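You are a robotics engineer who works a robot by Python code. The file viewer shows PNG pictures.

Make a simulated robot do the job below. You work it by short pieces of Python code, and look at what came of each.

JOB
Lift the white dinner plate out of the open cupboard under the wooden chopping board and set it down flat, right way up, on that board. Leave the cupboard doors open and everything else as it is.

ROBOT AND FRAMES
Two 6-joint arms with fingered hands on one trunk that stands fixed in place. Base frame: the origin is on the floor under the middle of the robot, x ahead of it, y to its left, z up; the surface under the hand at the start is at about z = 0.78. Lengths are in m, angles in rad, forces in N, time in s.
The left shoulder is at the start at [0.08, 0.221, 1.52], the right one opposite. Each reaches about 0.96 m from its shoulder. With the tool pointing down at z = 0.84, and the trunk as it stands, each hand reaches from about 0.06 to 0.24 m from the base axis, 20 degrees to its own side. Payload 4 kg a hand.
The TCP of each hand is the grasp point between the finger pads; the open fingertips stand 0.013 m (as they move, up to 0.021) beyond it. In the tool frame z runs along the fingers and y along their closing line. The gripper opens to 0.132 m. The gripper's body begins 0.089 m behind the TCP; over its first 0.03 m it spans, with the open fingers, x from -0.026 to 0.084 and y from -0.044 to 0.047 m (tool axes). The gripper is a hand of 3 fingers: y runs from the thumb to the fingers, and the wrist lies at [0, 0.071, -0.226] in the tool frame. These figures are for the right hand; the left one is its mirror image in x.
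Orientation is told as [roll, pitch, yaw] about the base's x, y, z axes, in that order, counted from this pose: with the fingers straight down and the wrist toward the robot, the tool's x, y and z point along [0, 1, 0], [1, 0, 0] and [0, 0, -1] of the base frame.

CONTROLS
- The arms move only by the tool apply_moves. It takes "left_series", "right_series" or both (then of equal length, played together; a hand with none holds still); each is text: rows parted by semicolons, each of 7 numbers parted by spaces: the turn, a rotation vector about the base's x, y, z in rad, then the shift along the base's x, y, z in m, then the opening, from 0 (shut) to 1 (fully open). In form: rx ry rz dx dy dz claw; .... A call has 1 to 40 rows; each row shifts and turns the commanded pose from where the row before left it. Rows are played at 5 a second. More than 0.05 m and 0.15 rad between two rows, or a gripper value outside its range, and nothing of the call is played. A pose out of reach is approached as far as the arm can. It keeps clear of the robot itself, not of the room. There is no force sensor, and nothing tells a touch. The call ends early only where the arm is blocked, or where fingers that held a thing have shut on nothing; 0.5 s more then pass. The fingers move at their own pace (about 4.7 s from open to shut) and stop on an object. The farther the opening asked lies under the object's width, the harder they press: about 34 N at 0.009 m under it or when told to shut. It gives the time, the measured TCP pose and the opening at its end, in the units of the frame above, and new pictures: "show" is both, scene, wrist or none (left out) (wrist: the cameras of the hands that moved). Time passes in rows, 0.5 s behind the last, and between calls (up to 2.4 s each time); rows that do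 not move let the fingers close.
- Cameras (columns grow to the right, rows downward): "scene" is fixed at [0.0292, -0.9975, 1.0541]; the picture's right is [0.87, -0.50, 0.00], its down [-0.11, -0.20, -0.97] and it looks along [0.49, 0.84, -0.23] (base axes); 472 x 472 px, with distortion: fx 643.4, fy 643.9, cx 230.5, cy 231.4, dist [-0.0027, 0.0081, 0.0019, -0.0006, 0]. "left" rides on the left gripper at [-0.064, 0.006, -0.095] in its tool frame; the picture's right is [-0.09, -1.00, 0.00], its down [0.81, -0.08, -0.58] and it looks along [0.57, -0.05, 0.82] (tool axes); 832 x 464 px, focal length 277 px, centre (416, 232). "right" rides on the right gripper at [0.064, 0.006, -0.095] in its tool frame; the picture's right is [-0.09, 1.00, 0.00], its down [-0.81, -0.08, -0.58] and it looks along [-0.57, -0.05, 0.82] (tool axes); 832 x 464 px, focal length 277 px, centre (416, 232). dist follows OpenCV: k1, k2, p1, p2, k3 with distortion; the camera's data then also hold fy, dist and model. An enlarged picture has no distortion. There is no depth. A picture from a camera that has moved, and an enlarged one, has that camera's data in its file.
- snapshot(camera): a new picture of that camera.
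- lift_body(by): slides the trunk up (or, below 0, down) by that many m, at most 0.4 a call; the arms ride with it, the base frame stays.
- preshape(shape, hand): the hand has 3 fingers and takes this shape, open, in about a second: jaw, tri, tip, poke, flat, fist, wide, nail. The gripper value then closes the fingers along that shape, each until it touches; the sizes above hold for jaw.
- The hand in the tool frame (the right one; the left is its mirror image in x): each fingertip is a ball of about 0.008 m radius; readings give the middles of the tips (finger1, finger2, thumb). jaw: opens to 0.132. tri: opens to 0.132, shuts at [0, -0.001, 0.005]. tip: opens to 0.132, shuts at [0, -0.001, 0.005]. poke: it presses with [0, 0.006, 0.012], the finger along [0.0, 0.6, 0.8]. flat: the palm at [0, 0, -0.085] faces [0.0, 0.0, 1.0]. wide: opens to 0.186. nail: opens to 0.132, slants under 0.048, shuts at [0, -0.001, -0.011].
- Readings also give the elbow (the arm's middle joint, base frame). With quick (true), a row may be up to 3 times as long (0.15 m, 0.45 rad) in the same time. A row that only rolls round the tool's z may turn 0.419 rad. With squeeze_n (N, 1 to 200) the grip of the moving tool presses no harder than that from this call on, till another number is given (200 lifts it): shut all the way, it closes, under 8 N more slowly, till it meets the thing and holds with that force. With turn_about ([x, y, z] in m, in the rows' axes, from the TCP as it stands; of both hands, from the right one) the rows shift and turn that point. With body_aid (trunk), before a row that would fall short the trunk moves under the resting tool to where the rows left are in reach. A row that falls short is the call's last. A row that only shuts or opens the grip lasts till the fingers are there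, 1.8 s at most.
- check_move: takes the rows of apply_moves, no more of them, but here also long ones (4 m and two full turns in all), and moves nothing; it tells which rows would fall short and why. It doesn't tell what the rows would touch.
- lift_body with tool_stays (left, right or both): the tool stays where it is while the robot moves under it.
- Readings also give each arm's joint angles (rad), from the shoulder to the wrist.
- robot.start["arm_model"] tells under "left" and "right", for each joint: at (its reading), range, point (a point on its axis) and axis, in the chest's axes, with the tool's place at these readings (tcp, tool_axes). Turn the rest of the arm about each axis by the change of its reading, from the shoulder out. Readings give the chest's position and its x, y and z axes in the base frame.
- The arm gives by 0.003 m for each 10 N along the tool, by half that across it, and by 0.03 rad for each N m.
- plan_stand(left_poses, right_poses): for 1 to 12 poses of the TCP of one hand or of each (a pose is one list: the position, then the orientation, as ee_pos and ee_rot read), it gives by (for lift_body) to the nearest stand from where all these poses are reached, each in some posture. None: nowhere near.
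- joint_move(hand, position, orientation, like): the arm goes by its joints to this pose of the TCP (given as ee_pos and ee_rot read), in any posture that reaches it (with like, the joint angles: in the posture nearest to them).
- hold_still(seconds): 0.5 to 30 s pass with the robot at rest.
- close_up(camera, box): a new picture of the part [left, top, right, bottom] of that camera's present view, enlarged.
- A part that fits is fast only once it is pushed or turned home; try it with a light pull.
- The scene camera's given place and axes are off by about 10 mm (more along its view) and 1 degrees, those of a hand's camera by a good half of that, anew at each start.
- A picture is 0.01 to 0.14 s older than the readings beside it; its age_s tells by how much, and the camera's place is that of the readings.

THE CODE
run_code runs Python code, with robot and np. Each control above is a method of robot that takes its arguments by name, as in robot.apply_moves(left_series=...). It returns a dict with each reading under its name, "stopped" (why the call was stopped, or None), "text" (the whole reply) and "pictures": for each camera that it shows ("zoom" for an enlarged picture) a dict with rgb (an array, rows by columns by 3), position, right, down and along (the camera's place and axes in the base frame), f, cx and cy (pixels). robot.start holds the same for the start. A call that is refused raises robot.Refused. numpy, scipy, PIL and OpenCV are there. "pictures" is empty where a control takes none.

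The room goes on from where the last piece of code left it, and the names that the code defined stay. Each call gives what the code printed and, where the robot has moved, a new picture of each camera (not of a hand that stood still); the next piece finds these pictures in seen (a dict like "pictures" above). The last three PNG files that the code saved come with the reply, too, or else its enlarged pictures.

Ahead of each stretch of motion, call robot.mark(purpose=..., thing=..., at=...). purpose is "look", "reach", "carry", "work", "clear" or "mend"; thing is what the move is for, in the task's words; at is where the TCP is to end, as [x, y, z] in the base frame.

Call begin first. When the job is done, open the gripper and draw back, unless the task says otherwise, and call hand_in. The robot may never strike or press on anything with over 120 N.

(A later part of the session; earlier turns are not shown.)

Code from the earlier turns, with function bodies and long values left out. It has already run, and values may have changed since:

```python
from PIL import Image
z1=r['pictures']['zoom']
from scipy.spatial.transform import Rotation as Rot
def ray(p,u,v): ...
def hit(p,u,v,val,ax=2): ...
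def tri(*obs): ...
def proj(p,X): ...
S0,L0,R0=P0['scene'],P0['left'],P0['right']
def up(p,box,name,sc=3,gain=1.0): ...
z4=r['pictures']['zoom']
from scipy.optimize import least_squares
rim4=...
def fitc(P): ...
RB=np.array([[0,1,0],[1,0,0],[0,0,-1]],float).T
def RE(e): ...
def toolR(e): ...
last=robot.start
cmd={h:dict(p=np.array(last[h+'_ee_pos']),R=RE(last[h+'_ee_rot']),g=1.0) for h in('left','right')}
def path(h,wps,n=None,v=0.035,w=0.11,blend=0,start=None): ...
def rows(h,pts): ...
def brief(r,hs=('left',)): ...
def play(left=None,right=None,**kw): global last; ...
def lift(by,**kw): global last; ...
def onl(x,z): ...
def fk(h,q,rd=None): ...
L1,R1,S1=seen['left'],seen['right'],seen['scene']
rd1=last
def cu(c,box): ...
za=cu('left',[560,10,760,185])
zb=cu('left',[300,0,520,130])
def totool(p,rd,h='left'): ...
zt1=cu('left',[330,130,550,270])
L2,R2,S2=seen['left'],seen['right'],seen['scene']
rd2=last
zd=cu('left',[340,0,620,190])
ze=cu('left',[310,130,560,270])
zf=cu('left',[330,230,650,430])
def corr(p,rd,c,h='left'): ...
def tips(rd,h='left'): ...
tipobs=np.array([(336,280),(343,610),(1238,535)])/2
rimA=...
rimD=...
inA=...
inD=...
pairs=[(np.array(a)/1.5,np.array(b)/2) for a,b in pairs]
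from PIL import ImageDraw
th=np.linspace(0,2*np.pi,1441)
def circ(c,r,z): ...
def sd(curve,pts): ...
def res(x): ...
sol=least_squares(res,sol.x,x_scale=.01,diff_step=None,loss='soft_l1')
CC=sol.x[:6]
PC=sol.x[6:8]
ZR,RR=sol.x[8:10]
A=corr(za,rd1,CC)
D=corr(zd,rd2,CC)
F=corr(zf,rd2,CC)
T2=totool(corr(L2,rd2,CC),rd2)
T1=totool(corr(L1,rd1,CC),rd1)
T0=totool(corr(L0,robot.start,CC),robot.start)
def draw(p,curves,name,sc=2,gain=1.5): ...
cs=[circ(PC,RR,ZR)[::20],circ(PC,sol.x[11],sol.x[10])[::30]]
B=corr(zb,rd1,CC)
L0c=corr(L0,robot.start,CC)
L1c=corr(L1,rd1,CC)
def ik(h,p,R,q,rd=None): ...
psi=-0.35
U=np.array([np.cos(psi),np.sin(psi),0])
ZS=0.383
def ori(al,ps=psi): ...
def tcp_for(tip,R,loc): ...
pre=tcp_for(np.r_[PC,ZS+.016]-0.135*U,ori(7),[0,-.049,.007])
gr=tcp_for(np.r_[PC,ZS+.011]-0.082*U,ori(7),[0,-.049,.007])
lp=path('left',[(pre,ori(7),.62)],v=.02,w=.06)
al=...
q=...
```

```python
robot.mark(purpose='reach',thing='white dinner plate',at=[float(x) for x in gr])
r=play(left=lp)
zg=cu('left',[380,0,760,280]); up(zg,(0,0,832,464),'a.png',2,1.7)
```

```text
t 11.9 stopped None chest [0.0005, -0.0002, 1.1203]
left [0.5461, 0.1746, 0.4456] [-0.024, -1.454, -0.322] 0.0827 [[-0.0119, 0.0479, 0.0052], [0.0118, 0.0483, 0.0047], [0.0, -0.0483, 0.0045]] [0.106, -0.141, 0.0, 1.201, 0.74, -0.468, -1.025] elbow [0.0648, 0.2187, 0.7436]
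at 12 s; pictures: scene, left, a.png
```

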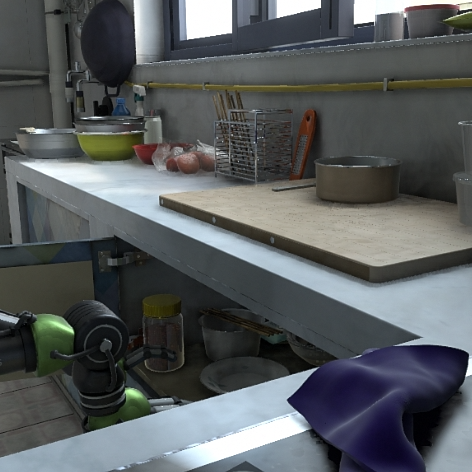

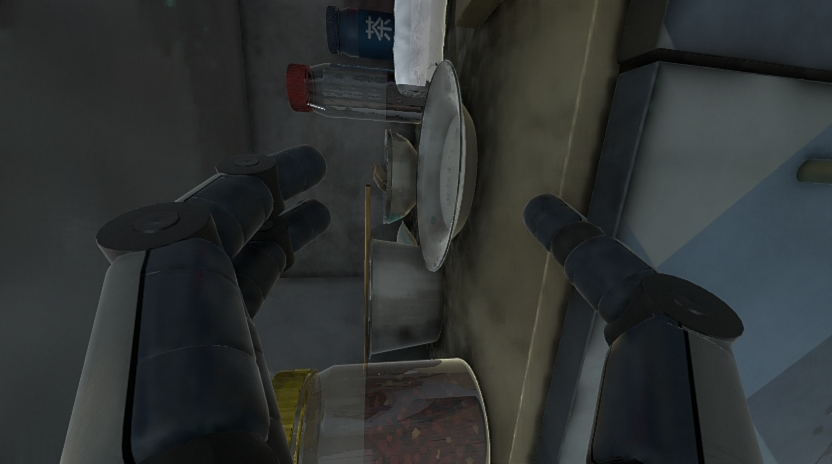

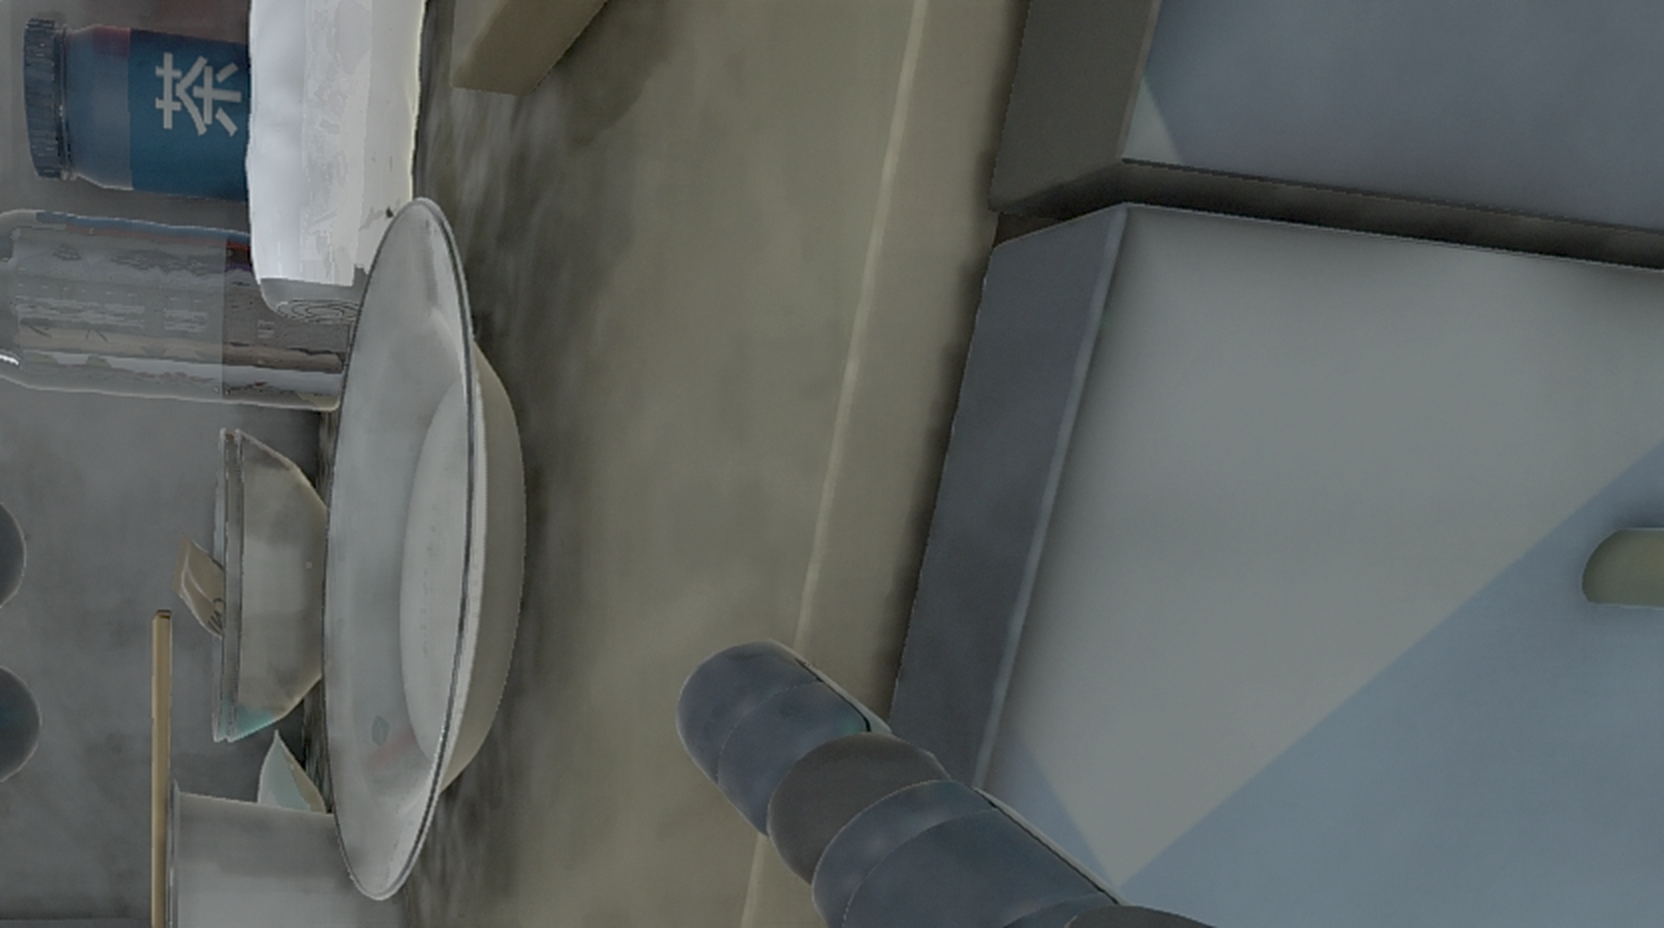

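```python
L3,S3=seen['left'],seen['scene']; rd3=last
zh=cu('left',[330,45,580,285]); zi=cu('scene',[100,260,340,460]); zj=cu('scene',[170,330,290,450])
G=corr(zg,rd3,CC)
rimG=np.array([(422,198),(395,217),(370,270),(348,350),(332,470),(324,600),(325,720),(335,830),(355,885),(378,899),(405,880),(430,830),(455,740),(474,620),(482,500),(477,380),(466,280),(447,220)])/2
inG=np.array([(458,378),(430,425),(410,500),(401,600),(403,680),(415,745),(430,773)])/2
def f(x): return np.r_[sd(proj(G,circ(x[:2],RR,x[2])),rimG),sd(proj(G,circ(x[:2],.0597,x[3])),inG)/2]
s=least_squares(f,[.72,.18,.411,.389],x_scale=.01); print(s.x,s.fun)
print('door corner',proj(G,[0.5362,0.1186,0.3704])*2,'seen 1127,206')
print('shelf edge',hit(G,918/2,5/2,ZS),hit(G,803/2,630/2,ZS),hit(G,748/2,920/2,ZS))
print('tips',tips(rd3),proj(G,tips(rd3))*2)
draw(corr(zh,rd3,CC),[circ(s.x[:2],RR,s.x[2])[::20]],'a.png')
im=np.concatenate([np.concatenate([z1['rgb'],zi['rgb']],1),np.concatenate([z4['rgb'],zj['rgb']],1)],0); up({'rgb':im},(0,0,944,944),'b.png',1.5,1.5)
```

```text
[0.7253 0.1722 0.4096 0.3873] [-0.9422  0.1149  0.8489  1.5662  0.545   0.1935  0.4483  2.1734  1.3425
 -1.9834 -1.5924 -0.2515  0.8928  1.7919  1.9425  0.1731  0.3791 -0.1758
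 -0.1871 -0.3798 -0.2371 -0.4778 -0.2373  0.5092  1.8549]
door corner [1123.6106  200.392 ] seen 1127,206
shelf edge [0.5577 0.093  0.383 ] [0.557  0.1672 0.383 ] [0.557  0.2112 0.383 ]
tips [[0.5522 0.1599 0.4926]
 [0.5598 0.1823 0.493 ]
 [0.545  0.1749 0.3971]] [[-27.299  538.3089]
 [ -9.2335 716.0023]
 [751.8795 698.742 ]]
at 12 s; pictures: a.png, b.png
```

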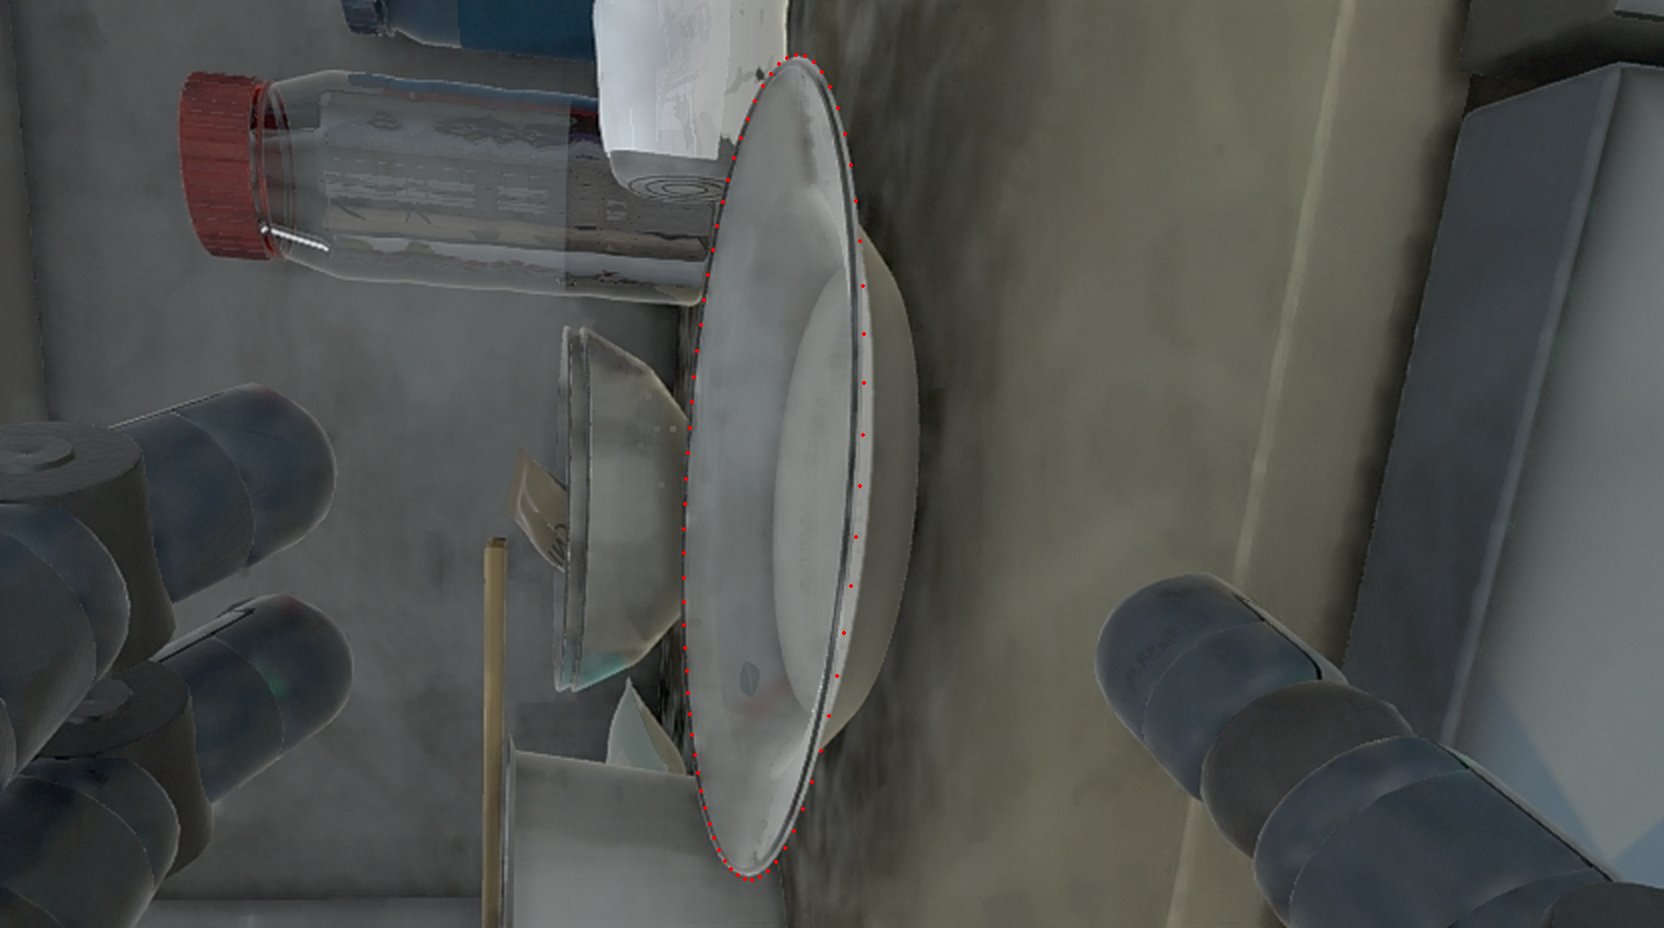

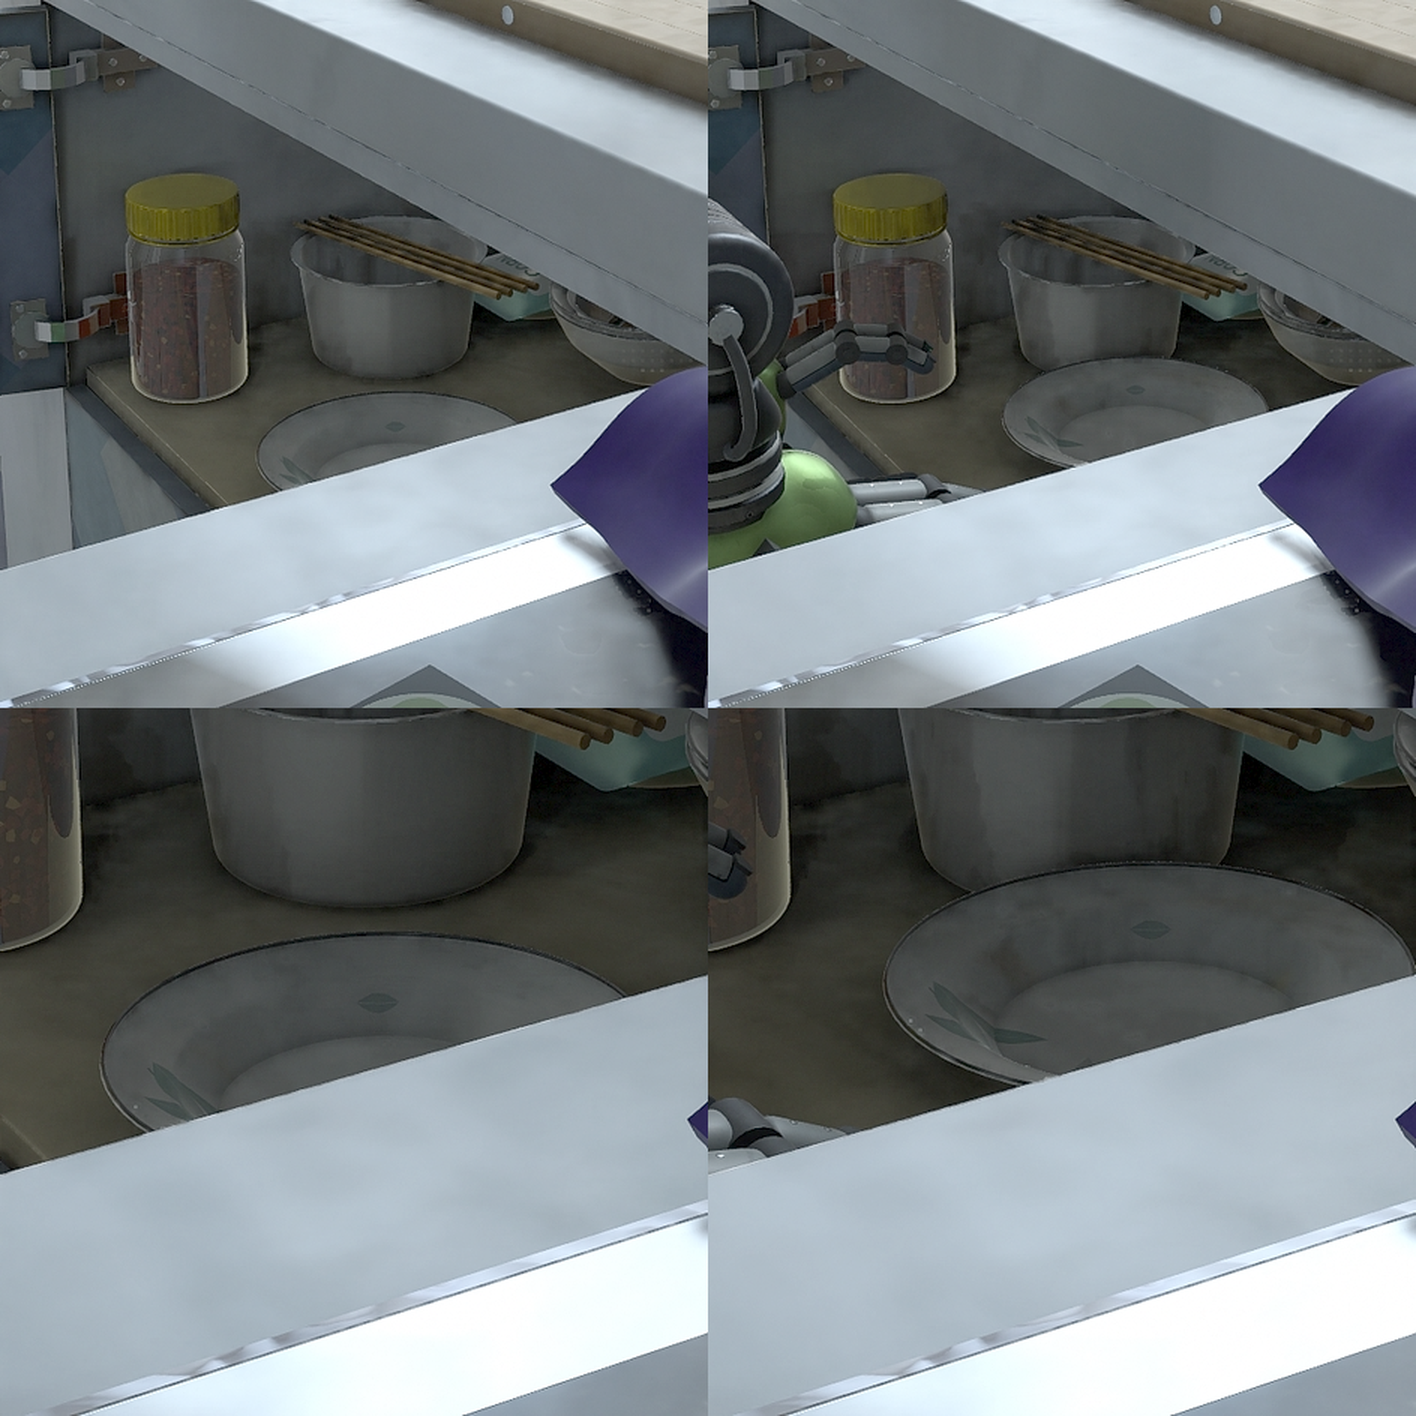

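```python
H=corr(zh,rd3,CC)
rj=[((x-708)/1.5,(y-708)/1.5) for x,y in [(1020,1084),(960,1063),(910,1033),(884,985),(900,940),(960,898),(1040,872),(1150,862),(1260,872),(1350,898),(1405,935)]]
print('scene old',fitc(np.array([hit(z4,u,v,.40) for u,v in rim4])),'new',fitc(np.array([hit(zj,u,v,.40) for u,v in rj])))
line=np.array([(797,60),(770,90),(745,145),(720,225),(700,350),(687,500),(685,630),(694,760),(715,840),(748,872),(778,845),(810,765),(833,655),(848,520),(856,380),(853,240),(838,125),(820,78)])/2
s=least_squares(lambda x: sd(proj(H,circ(x[:2],.0995,x[2])),line),[.72,.18,.411],x_scale=.01); print('top line',s.x,s.fun)
PC2=s.x[:2].copy()
for r_ in (.058,.062,.066): 
    print(r_,least_squares(lambda x: sd(proj(H,circ(PC2,r_,x[0])),np.array([(918,400),(916,500),(906,580)])/2),[.385]).x)
print('rim lower edge',least_squares(lambda x: sd(proj(H,circ(PC2,.101,x[0])),np.array([(872,400),(868,500),(857,600)])/2),[.408]).x)
print('chopstick end',tri((H,497/2,540/2),(D,202/2,671/2)),tri((H,497/2,540/2),(z1,330,194)))
L3c=corr(L3,rd3,CC)
print('pot base',hit(L3c,443,300,ZS),'jar base',hit(L3c,475,368,ZS),hit(L3c,490,440,ZS),'roll',hit(G,412/2,190/2,ZS),hit(G,422/2,5/2,ZS))
T3=totool(L3c,rd3)
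print('thumb k1',hit(T3,693,307,-.012,0),'k2',hit(T3,577,246,0,0),'k1 rim',hit(T3,743,330,-.012,0),hit(T3,643,282,-.012,0),'k2 rim',hit(T3,552,246,0,0))
print(T3['position'],L3['position'],L3['along'])
```

```text
scene old (array([0.6845, 0.1227]), np.float64(0.10433506114586319), np.float64(0.0006621513186568474)) new (array([0.7405, 0.169 ]), np.float64(0.10570159838771201), np.float64(0.0005277032850858118))
top line [0.7274 0.172  0.4095] [ 1.7332 -2.9683 -2.8211 -1.1075 -1.3612 -0.8766 -0.1694  1.1724  1.2243
  0.8362 -0.4386 -0.5488 -1.1503 -2.072  -1.5066 -0.7303  0.9093  1.4518]
0.058 [0.3822]
0.062 [0.3838]
0.066 [0.3853]
rim lower edge [0.4075]
chopstick end (array([0.8097, 0.1957, 0.476 ]), [0.001, 0.001]) (array([0.8161, 0.1954, 0.4759]), [0.0001, 0.0001])
pot base [0.7365 0.3242 0.383 ] jar base [0.6232 0.3244 0.383 ] [0.5831 0.352  0.383 ] roll [0.8306 0.0322 0.383 ] [ 0.8354 -0.0301  0.383 ]
thumb k1 [-0.012  -0.0529 -0.0561] k2 [ 0.     -0.0501 -0.0194] k1 rim [-0.012  -0.059  -0.0615] [-0.012  -0.0463 -0.0491] k2 rim [ 0.     -0.0405 -0.0205]
[-0.0542  0.0121 -0.0961] [0.4353 0.1481 0.4641] [ 0.9531  0.2633 -0.1491]
at 12 s; pictures: none, as the robot has not moved
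```

```python
PC2=np.array([.727,.1728]); ZS=.3825
psi=-0.28; U=np.array([np.cos(psi),np.sin(psi),0])
gr=tcp_for(np.r_[PC2,ZS+.0115]-0.084*U,ori(7.5,psi),[0,-.0483,.0045])+[0,0,.0015]; print(gr)
robot.mark(purpose='reach',thing='white dinner plate',at=[float(x) for x in gr])
lp=path('left',[(gr-0.035*U+[0,0,.001],ori(7.5,psi),.62),(gr,ori(7.5,psi),.62)],v=.016,w=.05,blend=1)
r=play(left=lp)
L4,S4=None,None; rd4=last
zk=cu('left',[400,90,700,330]); K=corr(zk,rd4,CC); print(tips(rd4))
draw(K,[circ(PC2,.0995,.4097)[::10],circ(PC2,.059,ZS)[::20],tips(rd4)],'a.png')
```

```text
[0.648  0.1955 0.444 ]
t 14.5 stopped None chest [-0.001, -0.001, 1.1215]
left [0.6483, 0.198, 0.4412] [0.001, -1.403, -0.276] 0.0814 [[-0.0119, 0.0479, 0.0052], [0.0118, 0.0483, 0.0047], [0.0006, -0.0492, 0.0037]] [0.094, 0.154, 0.0, 0.881, 0.592, -0.429, -0.833] elbow [0.1729, 0.23, 0.7571]
[[0.6577 0.183  0.4876]
 [0.6637 0.2059 0.488 ]
 [0.6441 0.1998 0.3921]]
at 15 s; pictures: scene, left, a.png
```

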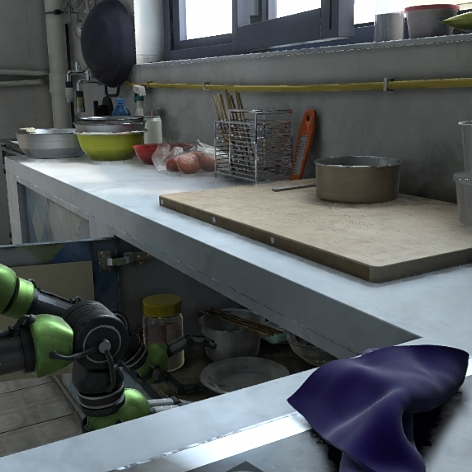

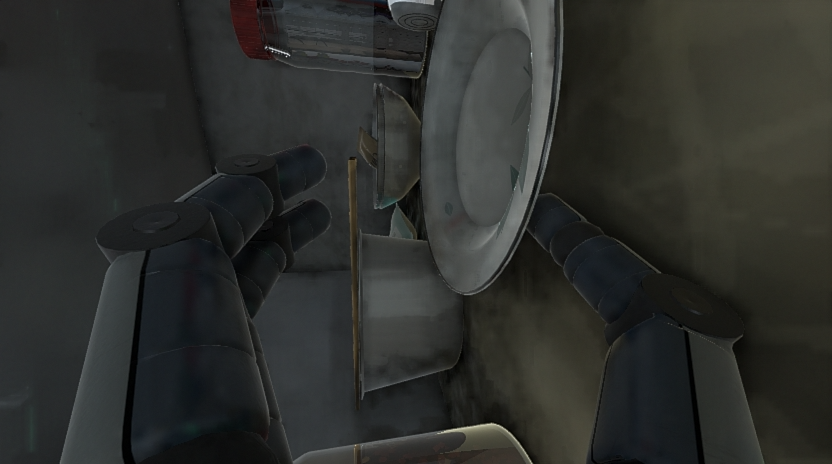

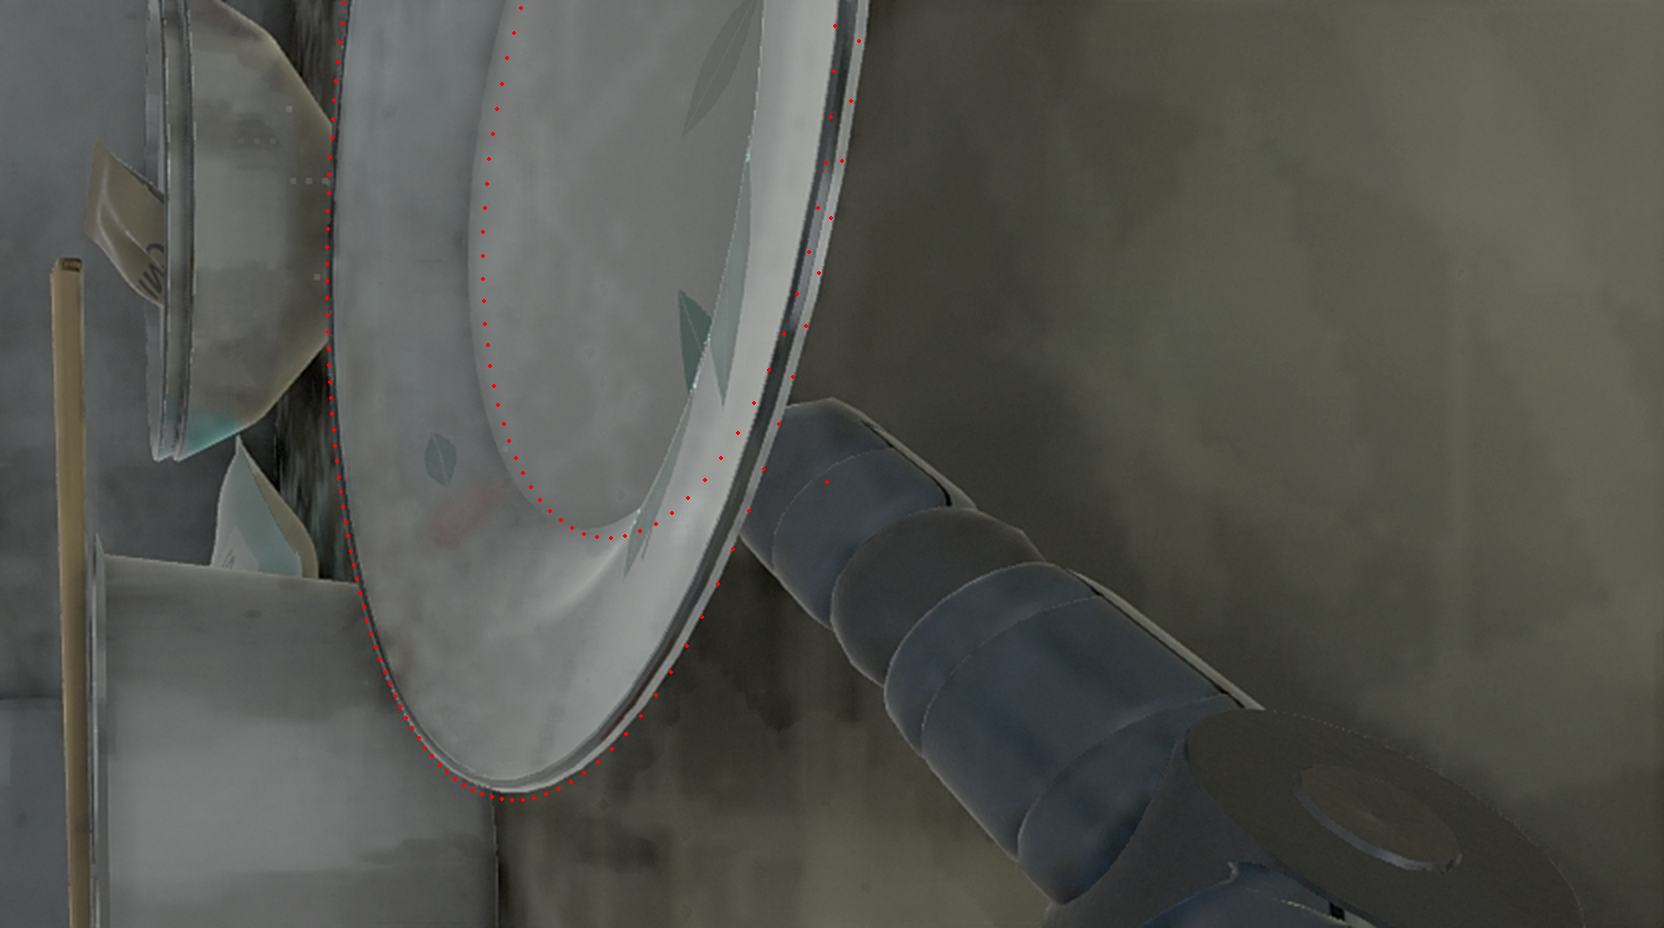

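```python
L4=seen['left']
p,R,J=fk('left',rd4['left_joint angles']); print(p,Rot.from_matrix(R@RB.T).as_euler('xyz'))
p,R,J=fk('left',rd3['left_joint angles'],rd3); print(p,Rot.from_matrix(R@RB.T).as_euler('xyz'))
print(ik('left',gr,ori(7.5,psi),rd4['left_joint angles']))
print(totool(L4,rd4)['position'],totool(L4,rd4)['along'],totool(L3,rd3)['along'],totool(L2,rd2)['along'])
line=np.array([(348,10),(335,150),(330,300),(340,480),(362,600),(400,705),(450,765),(505,783),(570,757),(640,695),(700,595),(750,465),(795,315),(825,170),(848,20)])/2
s=least_squares(lambda x: sd(proj(K,circ(x[:2],.099,x[2])),line),[.72,.18,.411],x_scale=.01); print('top line',s.x,s.fun)
print('leaf',tri((K,441/2,459/2),(H,750/2,679/2)), 'expected',np.array([0.7076,0.1878])-PC+PC2)
print('leaf tips',hit(K,680/2,290/2,.388)[:2]-(np.array([0.6359,0.1407])-PC),hit(K,683/2,135/2,.388)[:2]-(np.array([0.6417,0.1195])-PC))
print('thumb r',np.linalg.norm(tips(rd4)[2,:2]-s.x[:2]))
zl=cu('left',[330,45,580,285])
im=np.concatenate([zh['rgb'][230:,500:],zl['rgb'][230:,500:]],1); up({'rgb':im},(0,0,664,234),'a.png',2.4,1.8)
```

```text
[0.6482 0.1984 0.4455] [ 0.0133 -1.408  -0.2855]
[0.5432 0.1743 0.4486] [-0.0143 -1.4574 -0.3361]
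(array([ 0.0941,  0.1668,  0.    ,  0.833 ,  0.7151, -0.3863, -0.9589]), np.float64(4.9492204726116015e-06))
[-0.0621  0.006  -0.0938] [ 0.5742 -0.0535  0.8169] [ 0.5712 -0.0524  0.8191] [ 0.571  -0.0538  0.8192]
top line [0.7293 0.1723 0.409 ] [-1.7228 -1.5225 -0.7195  0.6379  1.3766  2.3551  1.2263 -0.8275 -2.8456
  0.8055  1.3036 -0.261   0.0657 -0.2587  0.5661]
leaf (array([0.7616, 0.2296, 0.3958]), [0.0005, 0.0005]) expected [0.7609 0.2318]
leaf tips [0.7249 0.1728] [0.7248 0.1737]
thumb r 0.08957479717324195
at 15 s; pictures: a.png
```

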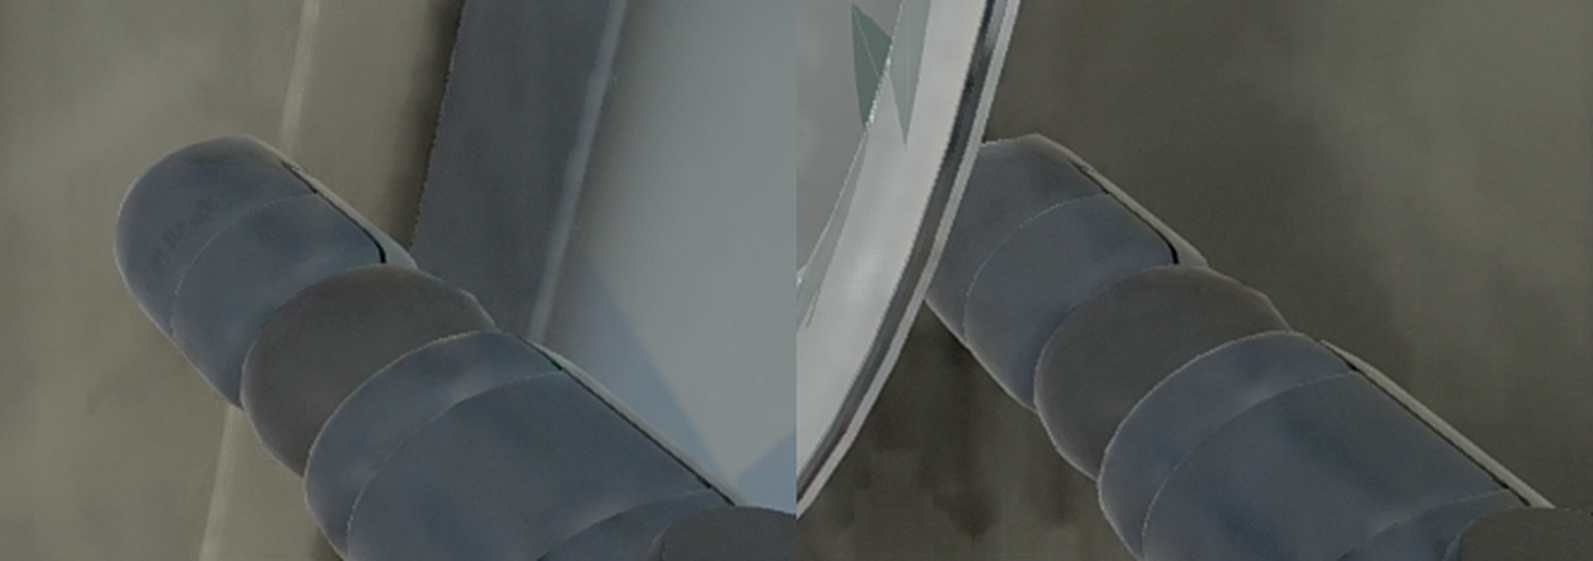

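```python
R_=cmd['left']['R']; g0=cmd['left']['p'].copy()
lp=[(g0+.003*U+[0,-.0005,.0005],R_,.62),(g0+.006*U+[0,-.001,.001],R_,.62)]
for i in range(1,15):
    a=i/14; lp.append((g0+(.006+.003*a)*U+[0,-.001,.001-.004*a**2],R_,max(0,.62*(1-a))))
lp+=[lp[-1]]*3
r=play(left=lp); rd5=last
zm=cu('left',[300,90,620,330]); zn=cu('scene',[150,310,290,450]); up(zm,(0,0,832,464),'a.png',2,1.6); up(zn,(0,0,472,472),'b.png',2,1.7); print(tips(rd5))
```

```text
t 24.3 stopped None chest [0.0012, 0.0002, 1.12]
left [0.6564, 0.1896, 0.4381] [-0.005, -1.445, -0.278] 0.0007 [[-0.0114, 0.0019, 0.0035], [0.0122, 0.0017, 0.0038], [0.0002, -0.0002, -0.0018]] [0.079, 0.187, 0.0, 0.798, 0.745, -0.361, -0.981] elbow [0.1856, 0.2303, 0.7625]
[[0.6568 0.1776 0.4396]
 [0.6636 0.2002 0.4393]
 [0.6547 0.1903 0.4381]]
at 24 s; pictures: scene, left, a.png, b.png
```

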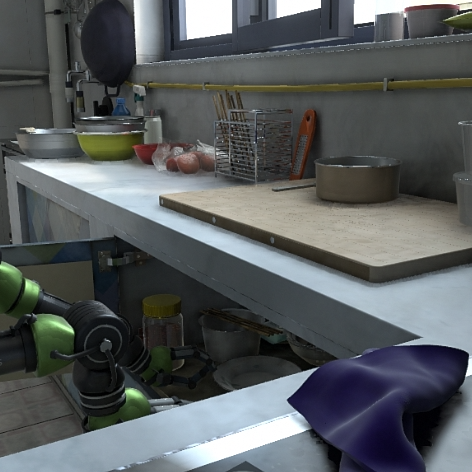

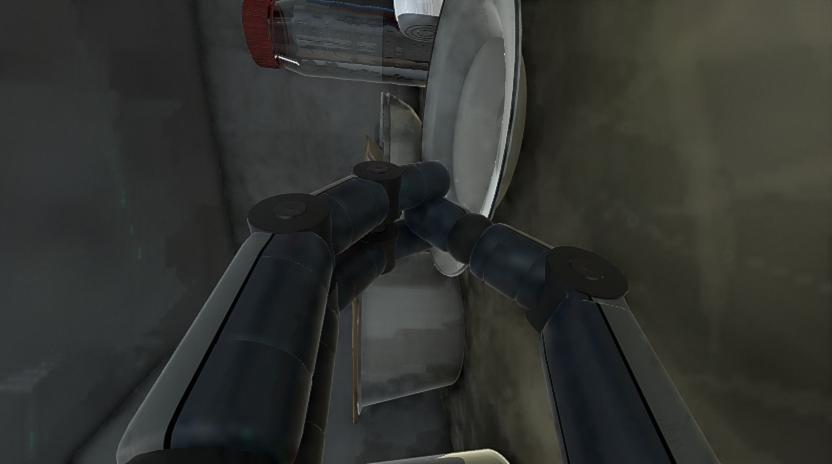

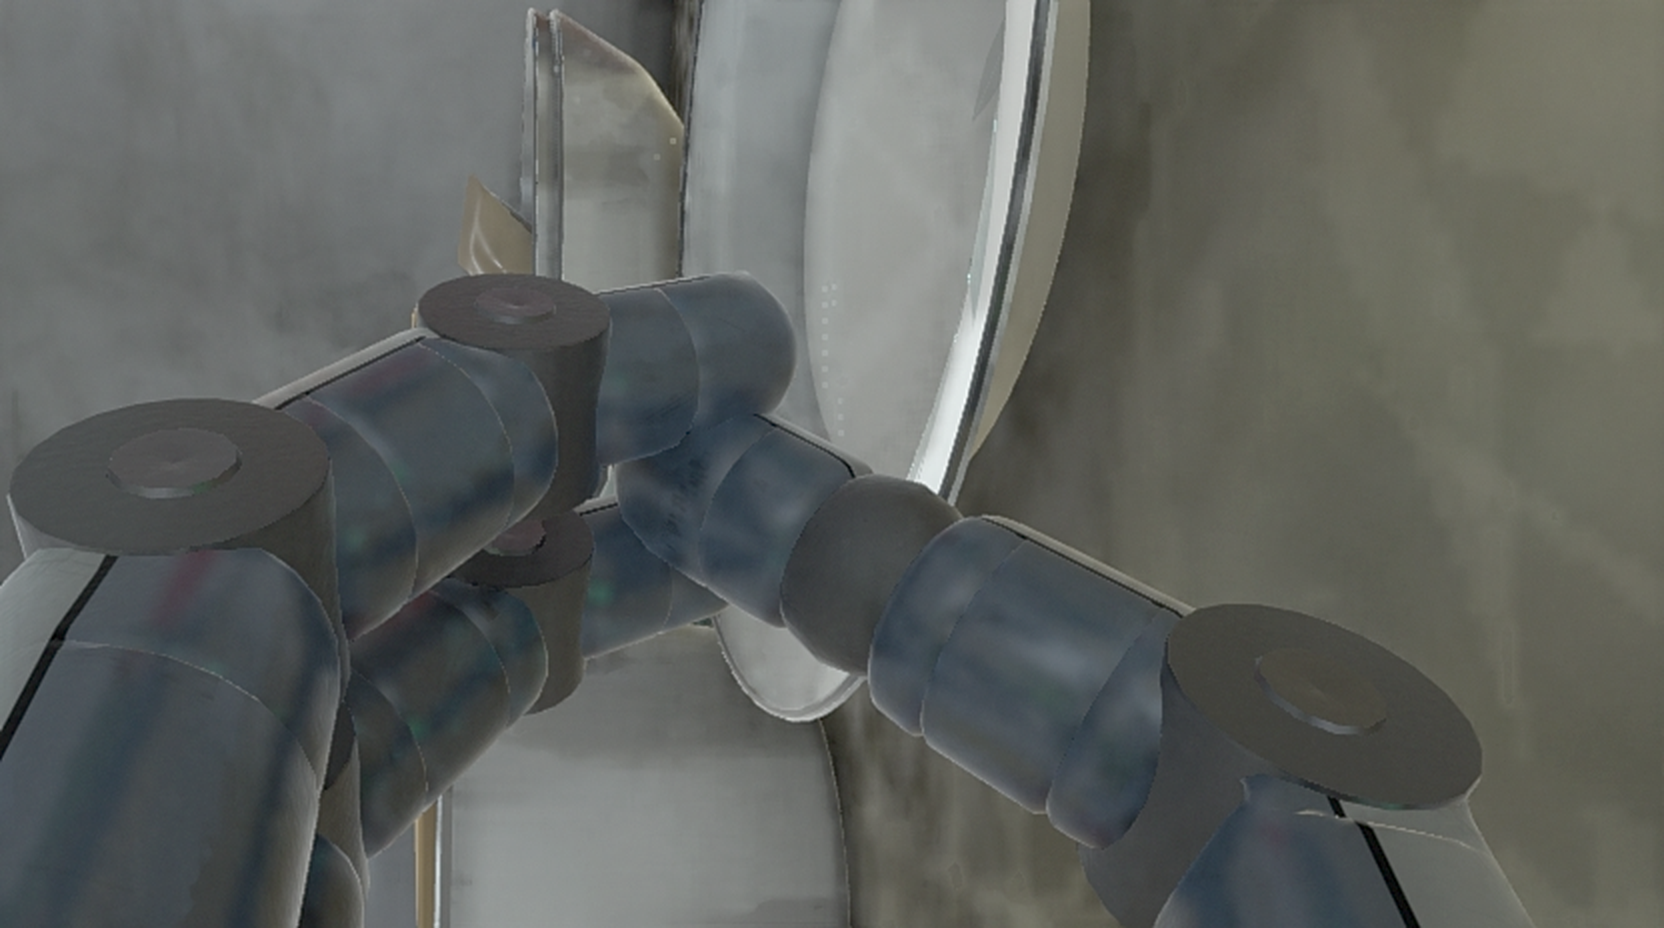

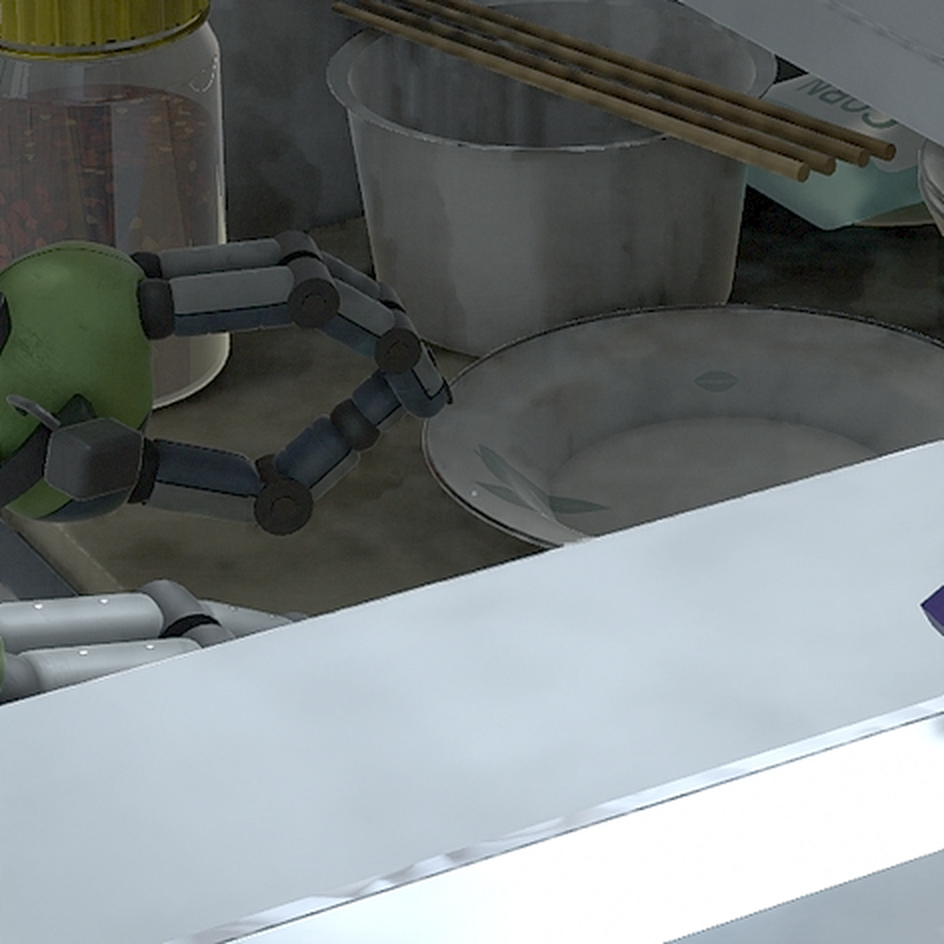

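```python
L5=seen['left']; M=corr(zm,rd5,CC); L5c=corr(L5,rd5,CC)
zo=cu('left',[340,0,620,160]); O=corr(zo,rd5,CC)
line=np.array([(700,10),(688,130),(682,260),(722,630),(750,690),(800,717),(850,680),(945,490),(985,345),(1020,180),(1042,20)])/2
s=least_squares(lambda x: np.r_[sd(proj(M,circ(x[:2],.099,x[2])),line),sd(proj(L5c,circ(x[:2],.099,x[2])),np.array([(443,2),(518,3)]))*2],[.75,.17,.411],x_scale=.01); print('top line',s.x,s.fun)
rn=np.array([(560,547),(500,527),(450,490),(423,432),(445,385),(500,346),(580,317),(700,304),(820,312),(900,329),(940,343)])/2
print('scene',fitc(np.array([hit(zn,u,v,.40) for u,v in rn])))
PC3=s.x[:2].copy(); print('thumb r',np.linalg.norm(tips(rd5)[2,:2]-PC3))
T5=totool(L5c,rd5)
print('finger k1',hit(T5,290,211,-.024,0),'k2',hit(T5,377,170,-.0225,0),'thumb k1',hit(T5,588,270,-.012,0),'k2',hit(T5,472,238,0,0))
draw(O,[circ(PC3,.099,s.x[2])[::15],circ(PC3,.059,ZS)[::20]],'a.png')
zp=cu('scene',[200,290,350,440]); up(zp,(0,0,472,472),'b.png',2,1.7)
print('bowl near rim',tri((H,572/2,325/2),(M,540/2,10/2)),tri((H,565/2,690/2),(K,168/2,460/2)),'roll end',tri((H,672/2,188/2),(L5c,419,226)))
print(last['text'])
```

```text
top line [0.7556 0.1591 0.4092] [-1.8944 -1.6912 -1.6861 -0.9104  0.9906  2.3488 -0.7903 -1.647  -2.3081
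 -1.188  -0.5332 -0.6791  2.8762]
scene (array([0.7682, 0.1606]), np.float64(0.1048673727404442), np.float64(0.0006349857587558926))
thumb r 0.10561877844919322
finger k1 [-0.024   0.0337 -0.0457] k2 [-0.0225  0.019  -0.0175] thumb k1 [-0.012  -0.0365 -0.0437] k2 [ 0.     -0.0143 -0.0167]
bowl near rim (array([0.913 , 0.116 , 0.4465]), [0.001, 0.001]) (array([0.9205, 0.2729, 0.4453]), [0.0014, 0.0014]) roll end (array([0.4981, 0.1444, 0.4661]), [0.0047, 0.0047])
clock: 24.3
left_ee_pos: [0.6564, 0.1896, 0.4381]
left_ee_rot: [-0.005, -1.445, -0.278]
left_gripper_width: 0.0007
left_shape: jaw
left_fingertips: [[-0.0114, 0.0019, 0.0035], [0.0122, 0.0017, 0.0038], [0.0002, -0.0002, -0.0018]]
left_joint angles: [0.079, 0.187, 0.0, 0.798, 0.745, -0.361, -0.981]
left_elbow: [0.1856, 0.2303, 0.7625]
right_ee_pos: [0.3802, -0.2222, 0.5273]
right_ee_rot: [-0.001, -0.773, -0.002]
right_gripper_width: 0.1321
right_shape: jaw
right_fingertips: [[0.0118, 0.0731, 0.0048], [-0.0122, 0.0733, 0.0041], [0.0003, -0.0753, 0.0034]]
right_joint angles: [0.005, -0.508, 0.0, 2.086, 0.0, -1.503, -0.003]
right_elbow: [-0.069, -0.2224, 0.7767]
left joints allow a turn about the tool's z of: [0.175, -0.873]
trunk travel left (down, up): [-0.373, 0.467]
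chest position: [0.0012, 0.0002, 1.12]
chest axes: [[1.0, 0.0, -0.0013], [0.0, 1.0, -0.0001], [0.0013, 0.0001, 1.0]]
at 24 s; pictures: a.png, b.png
```

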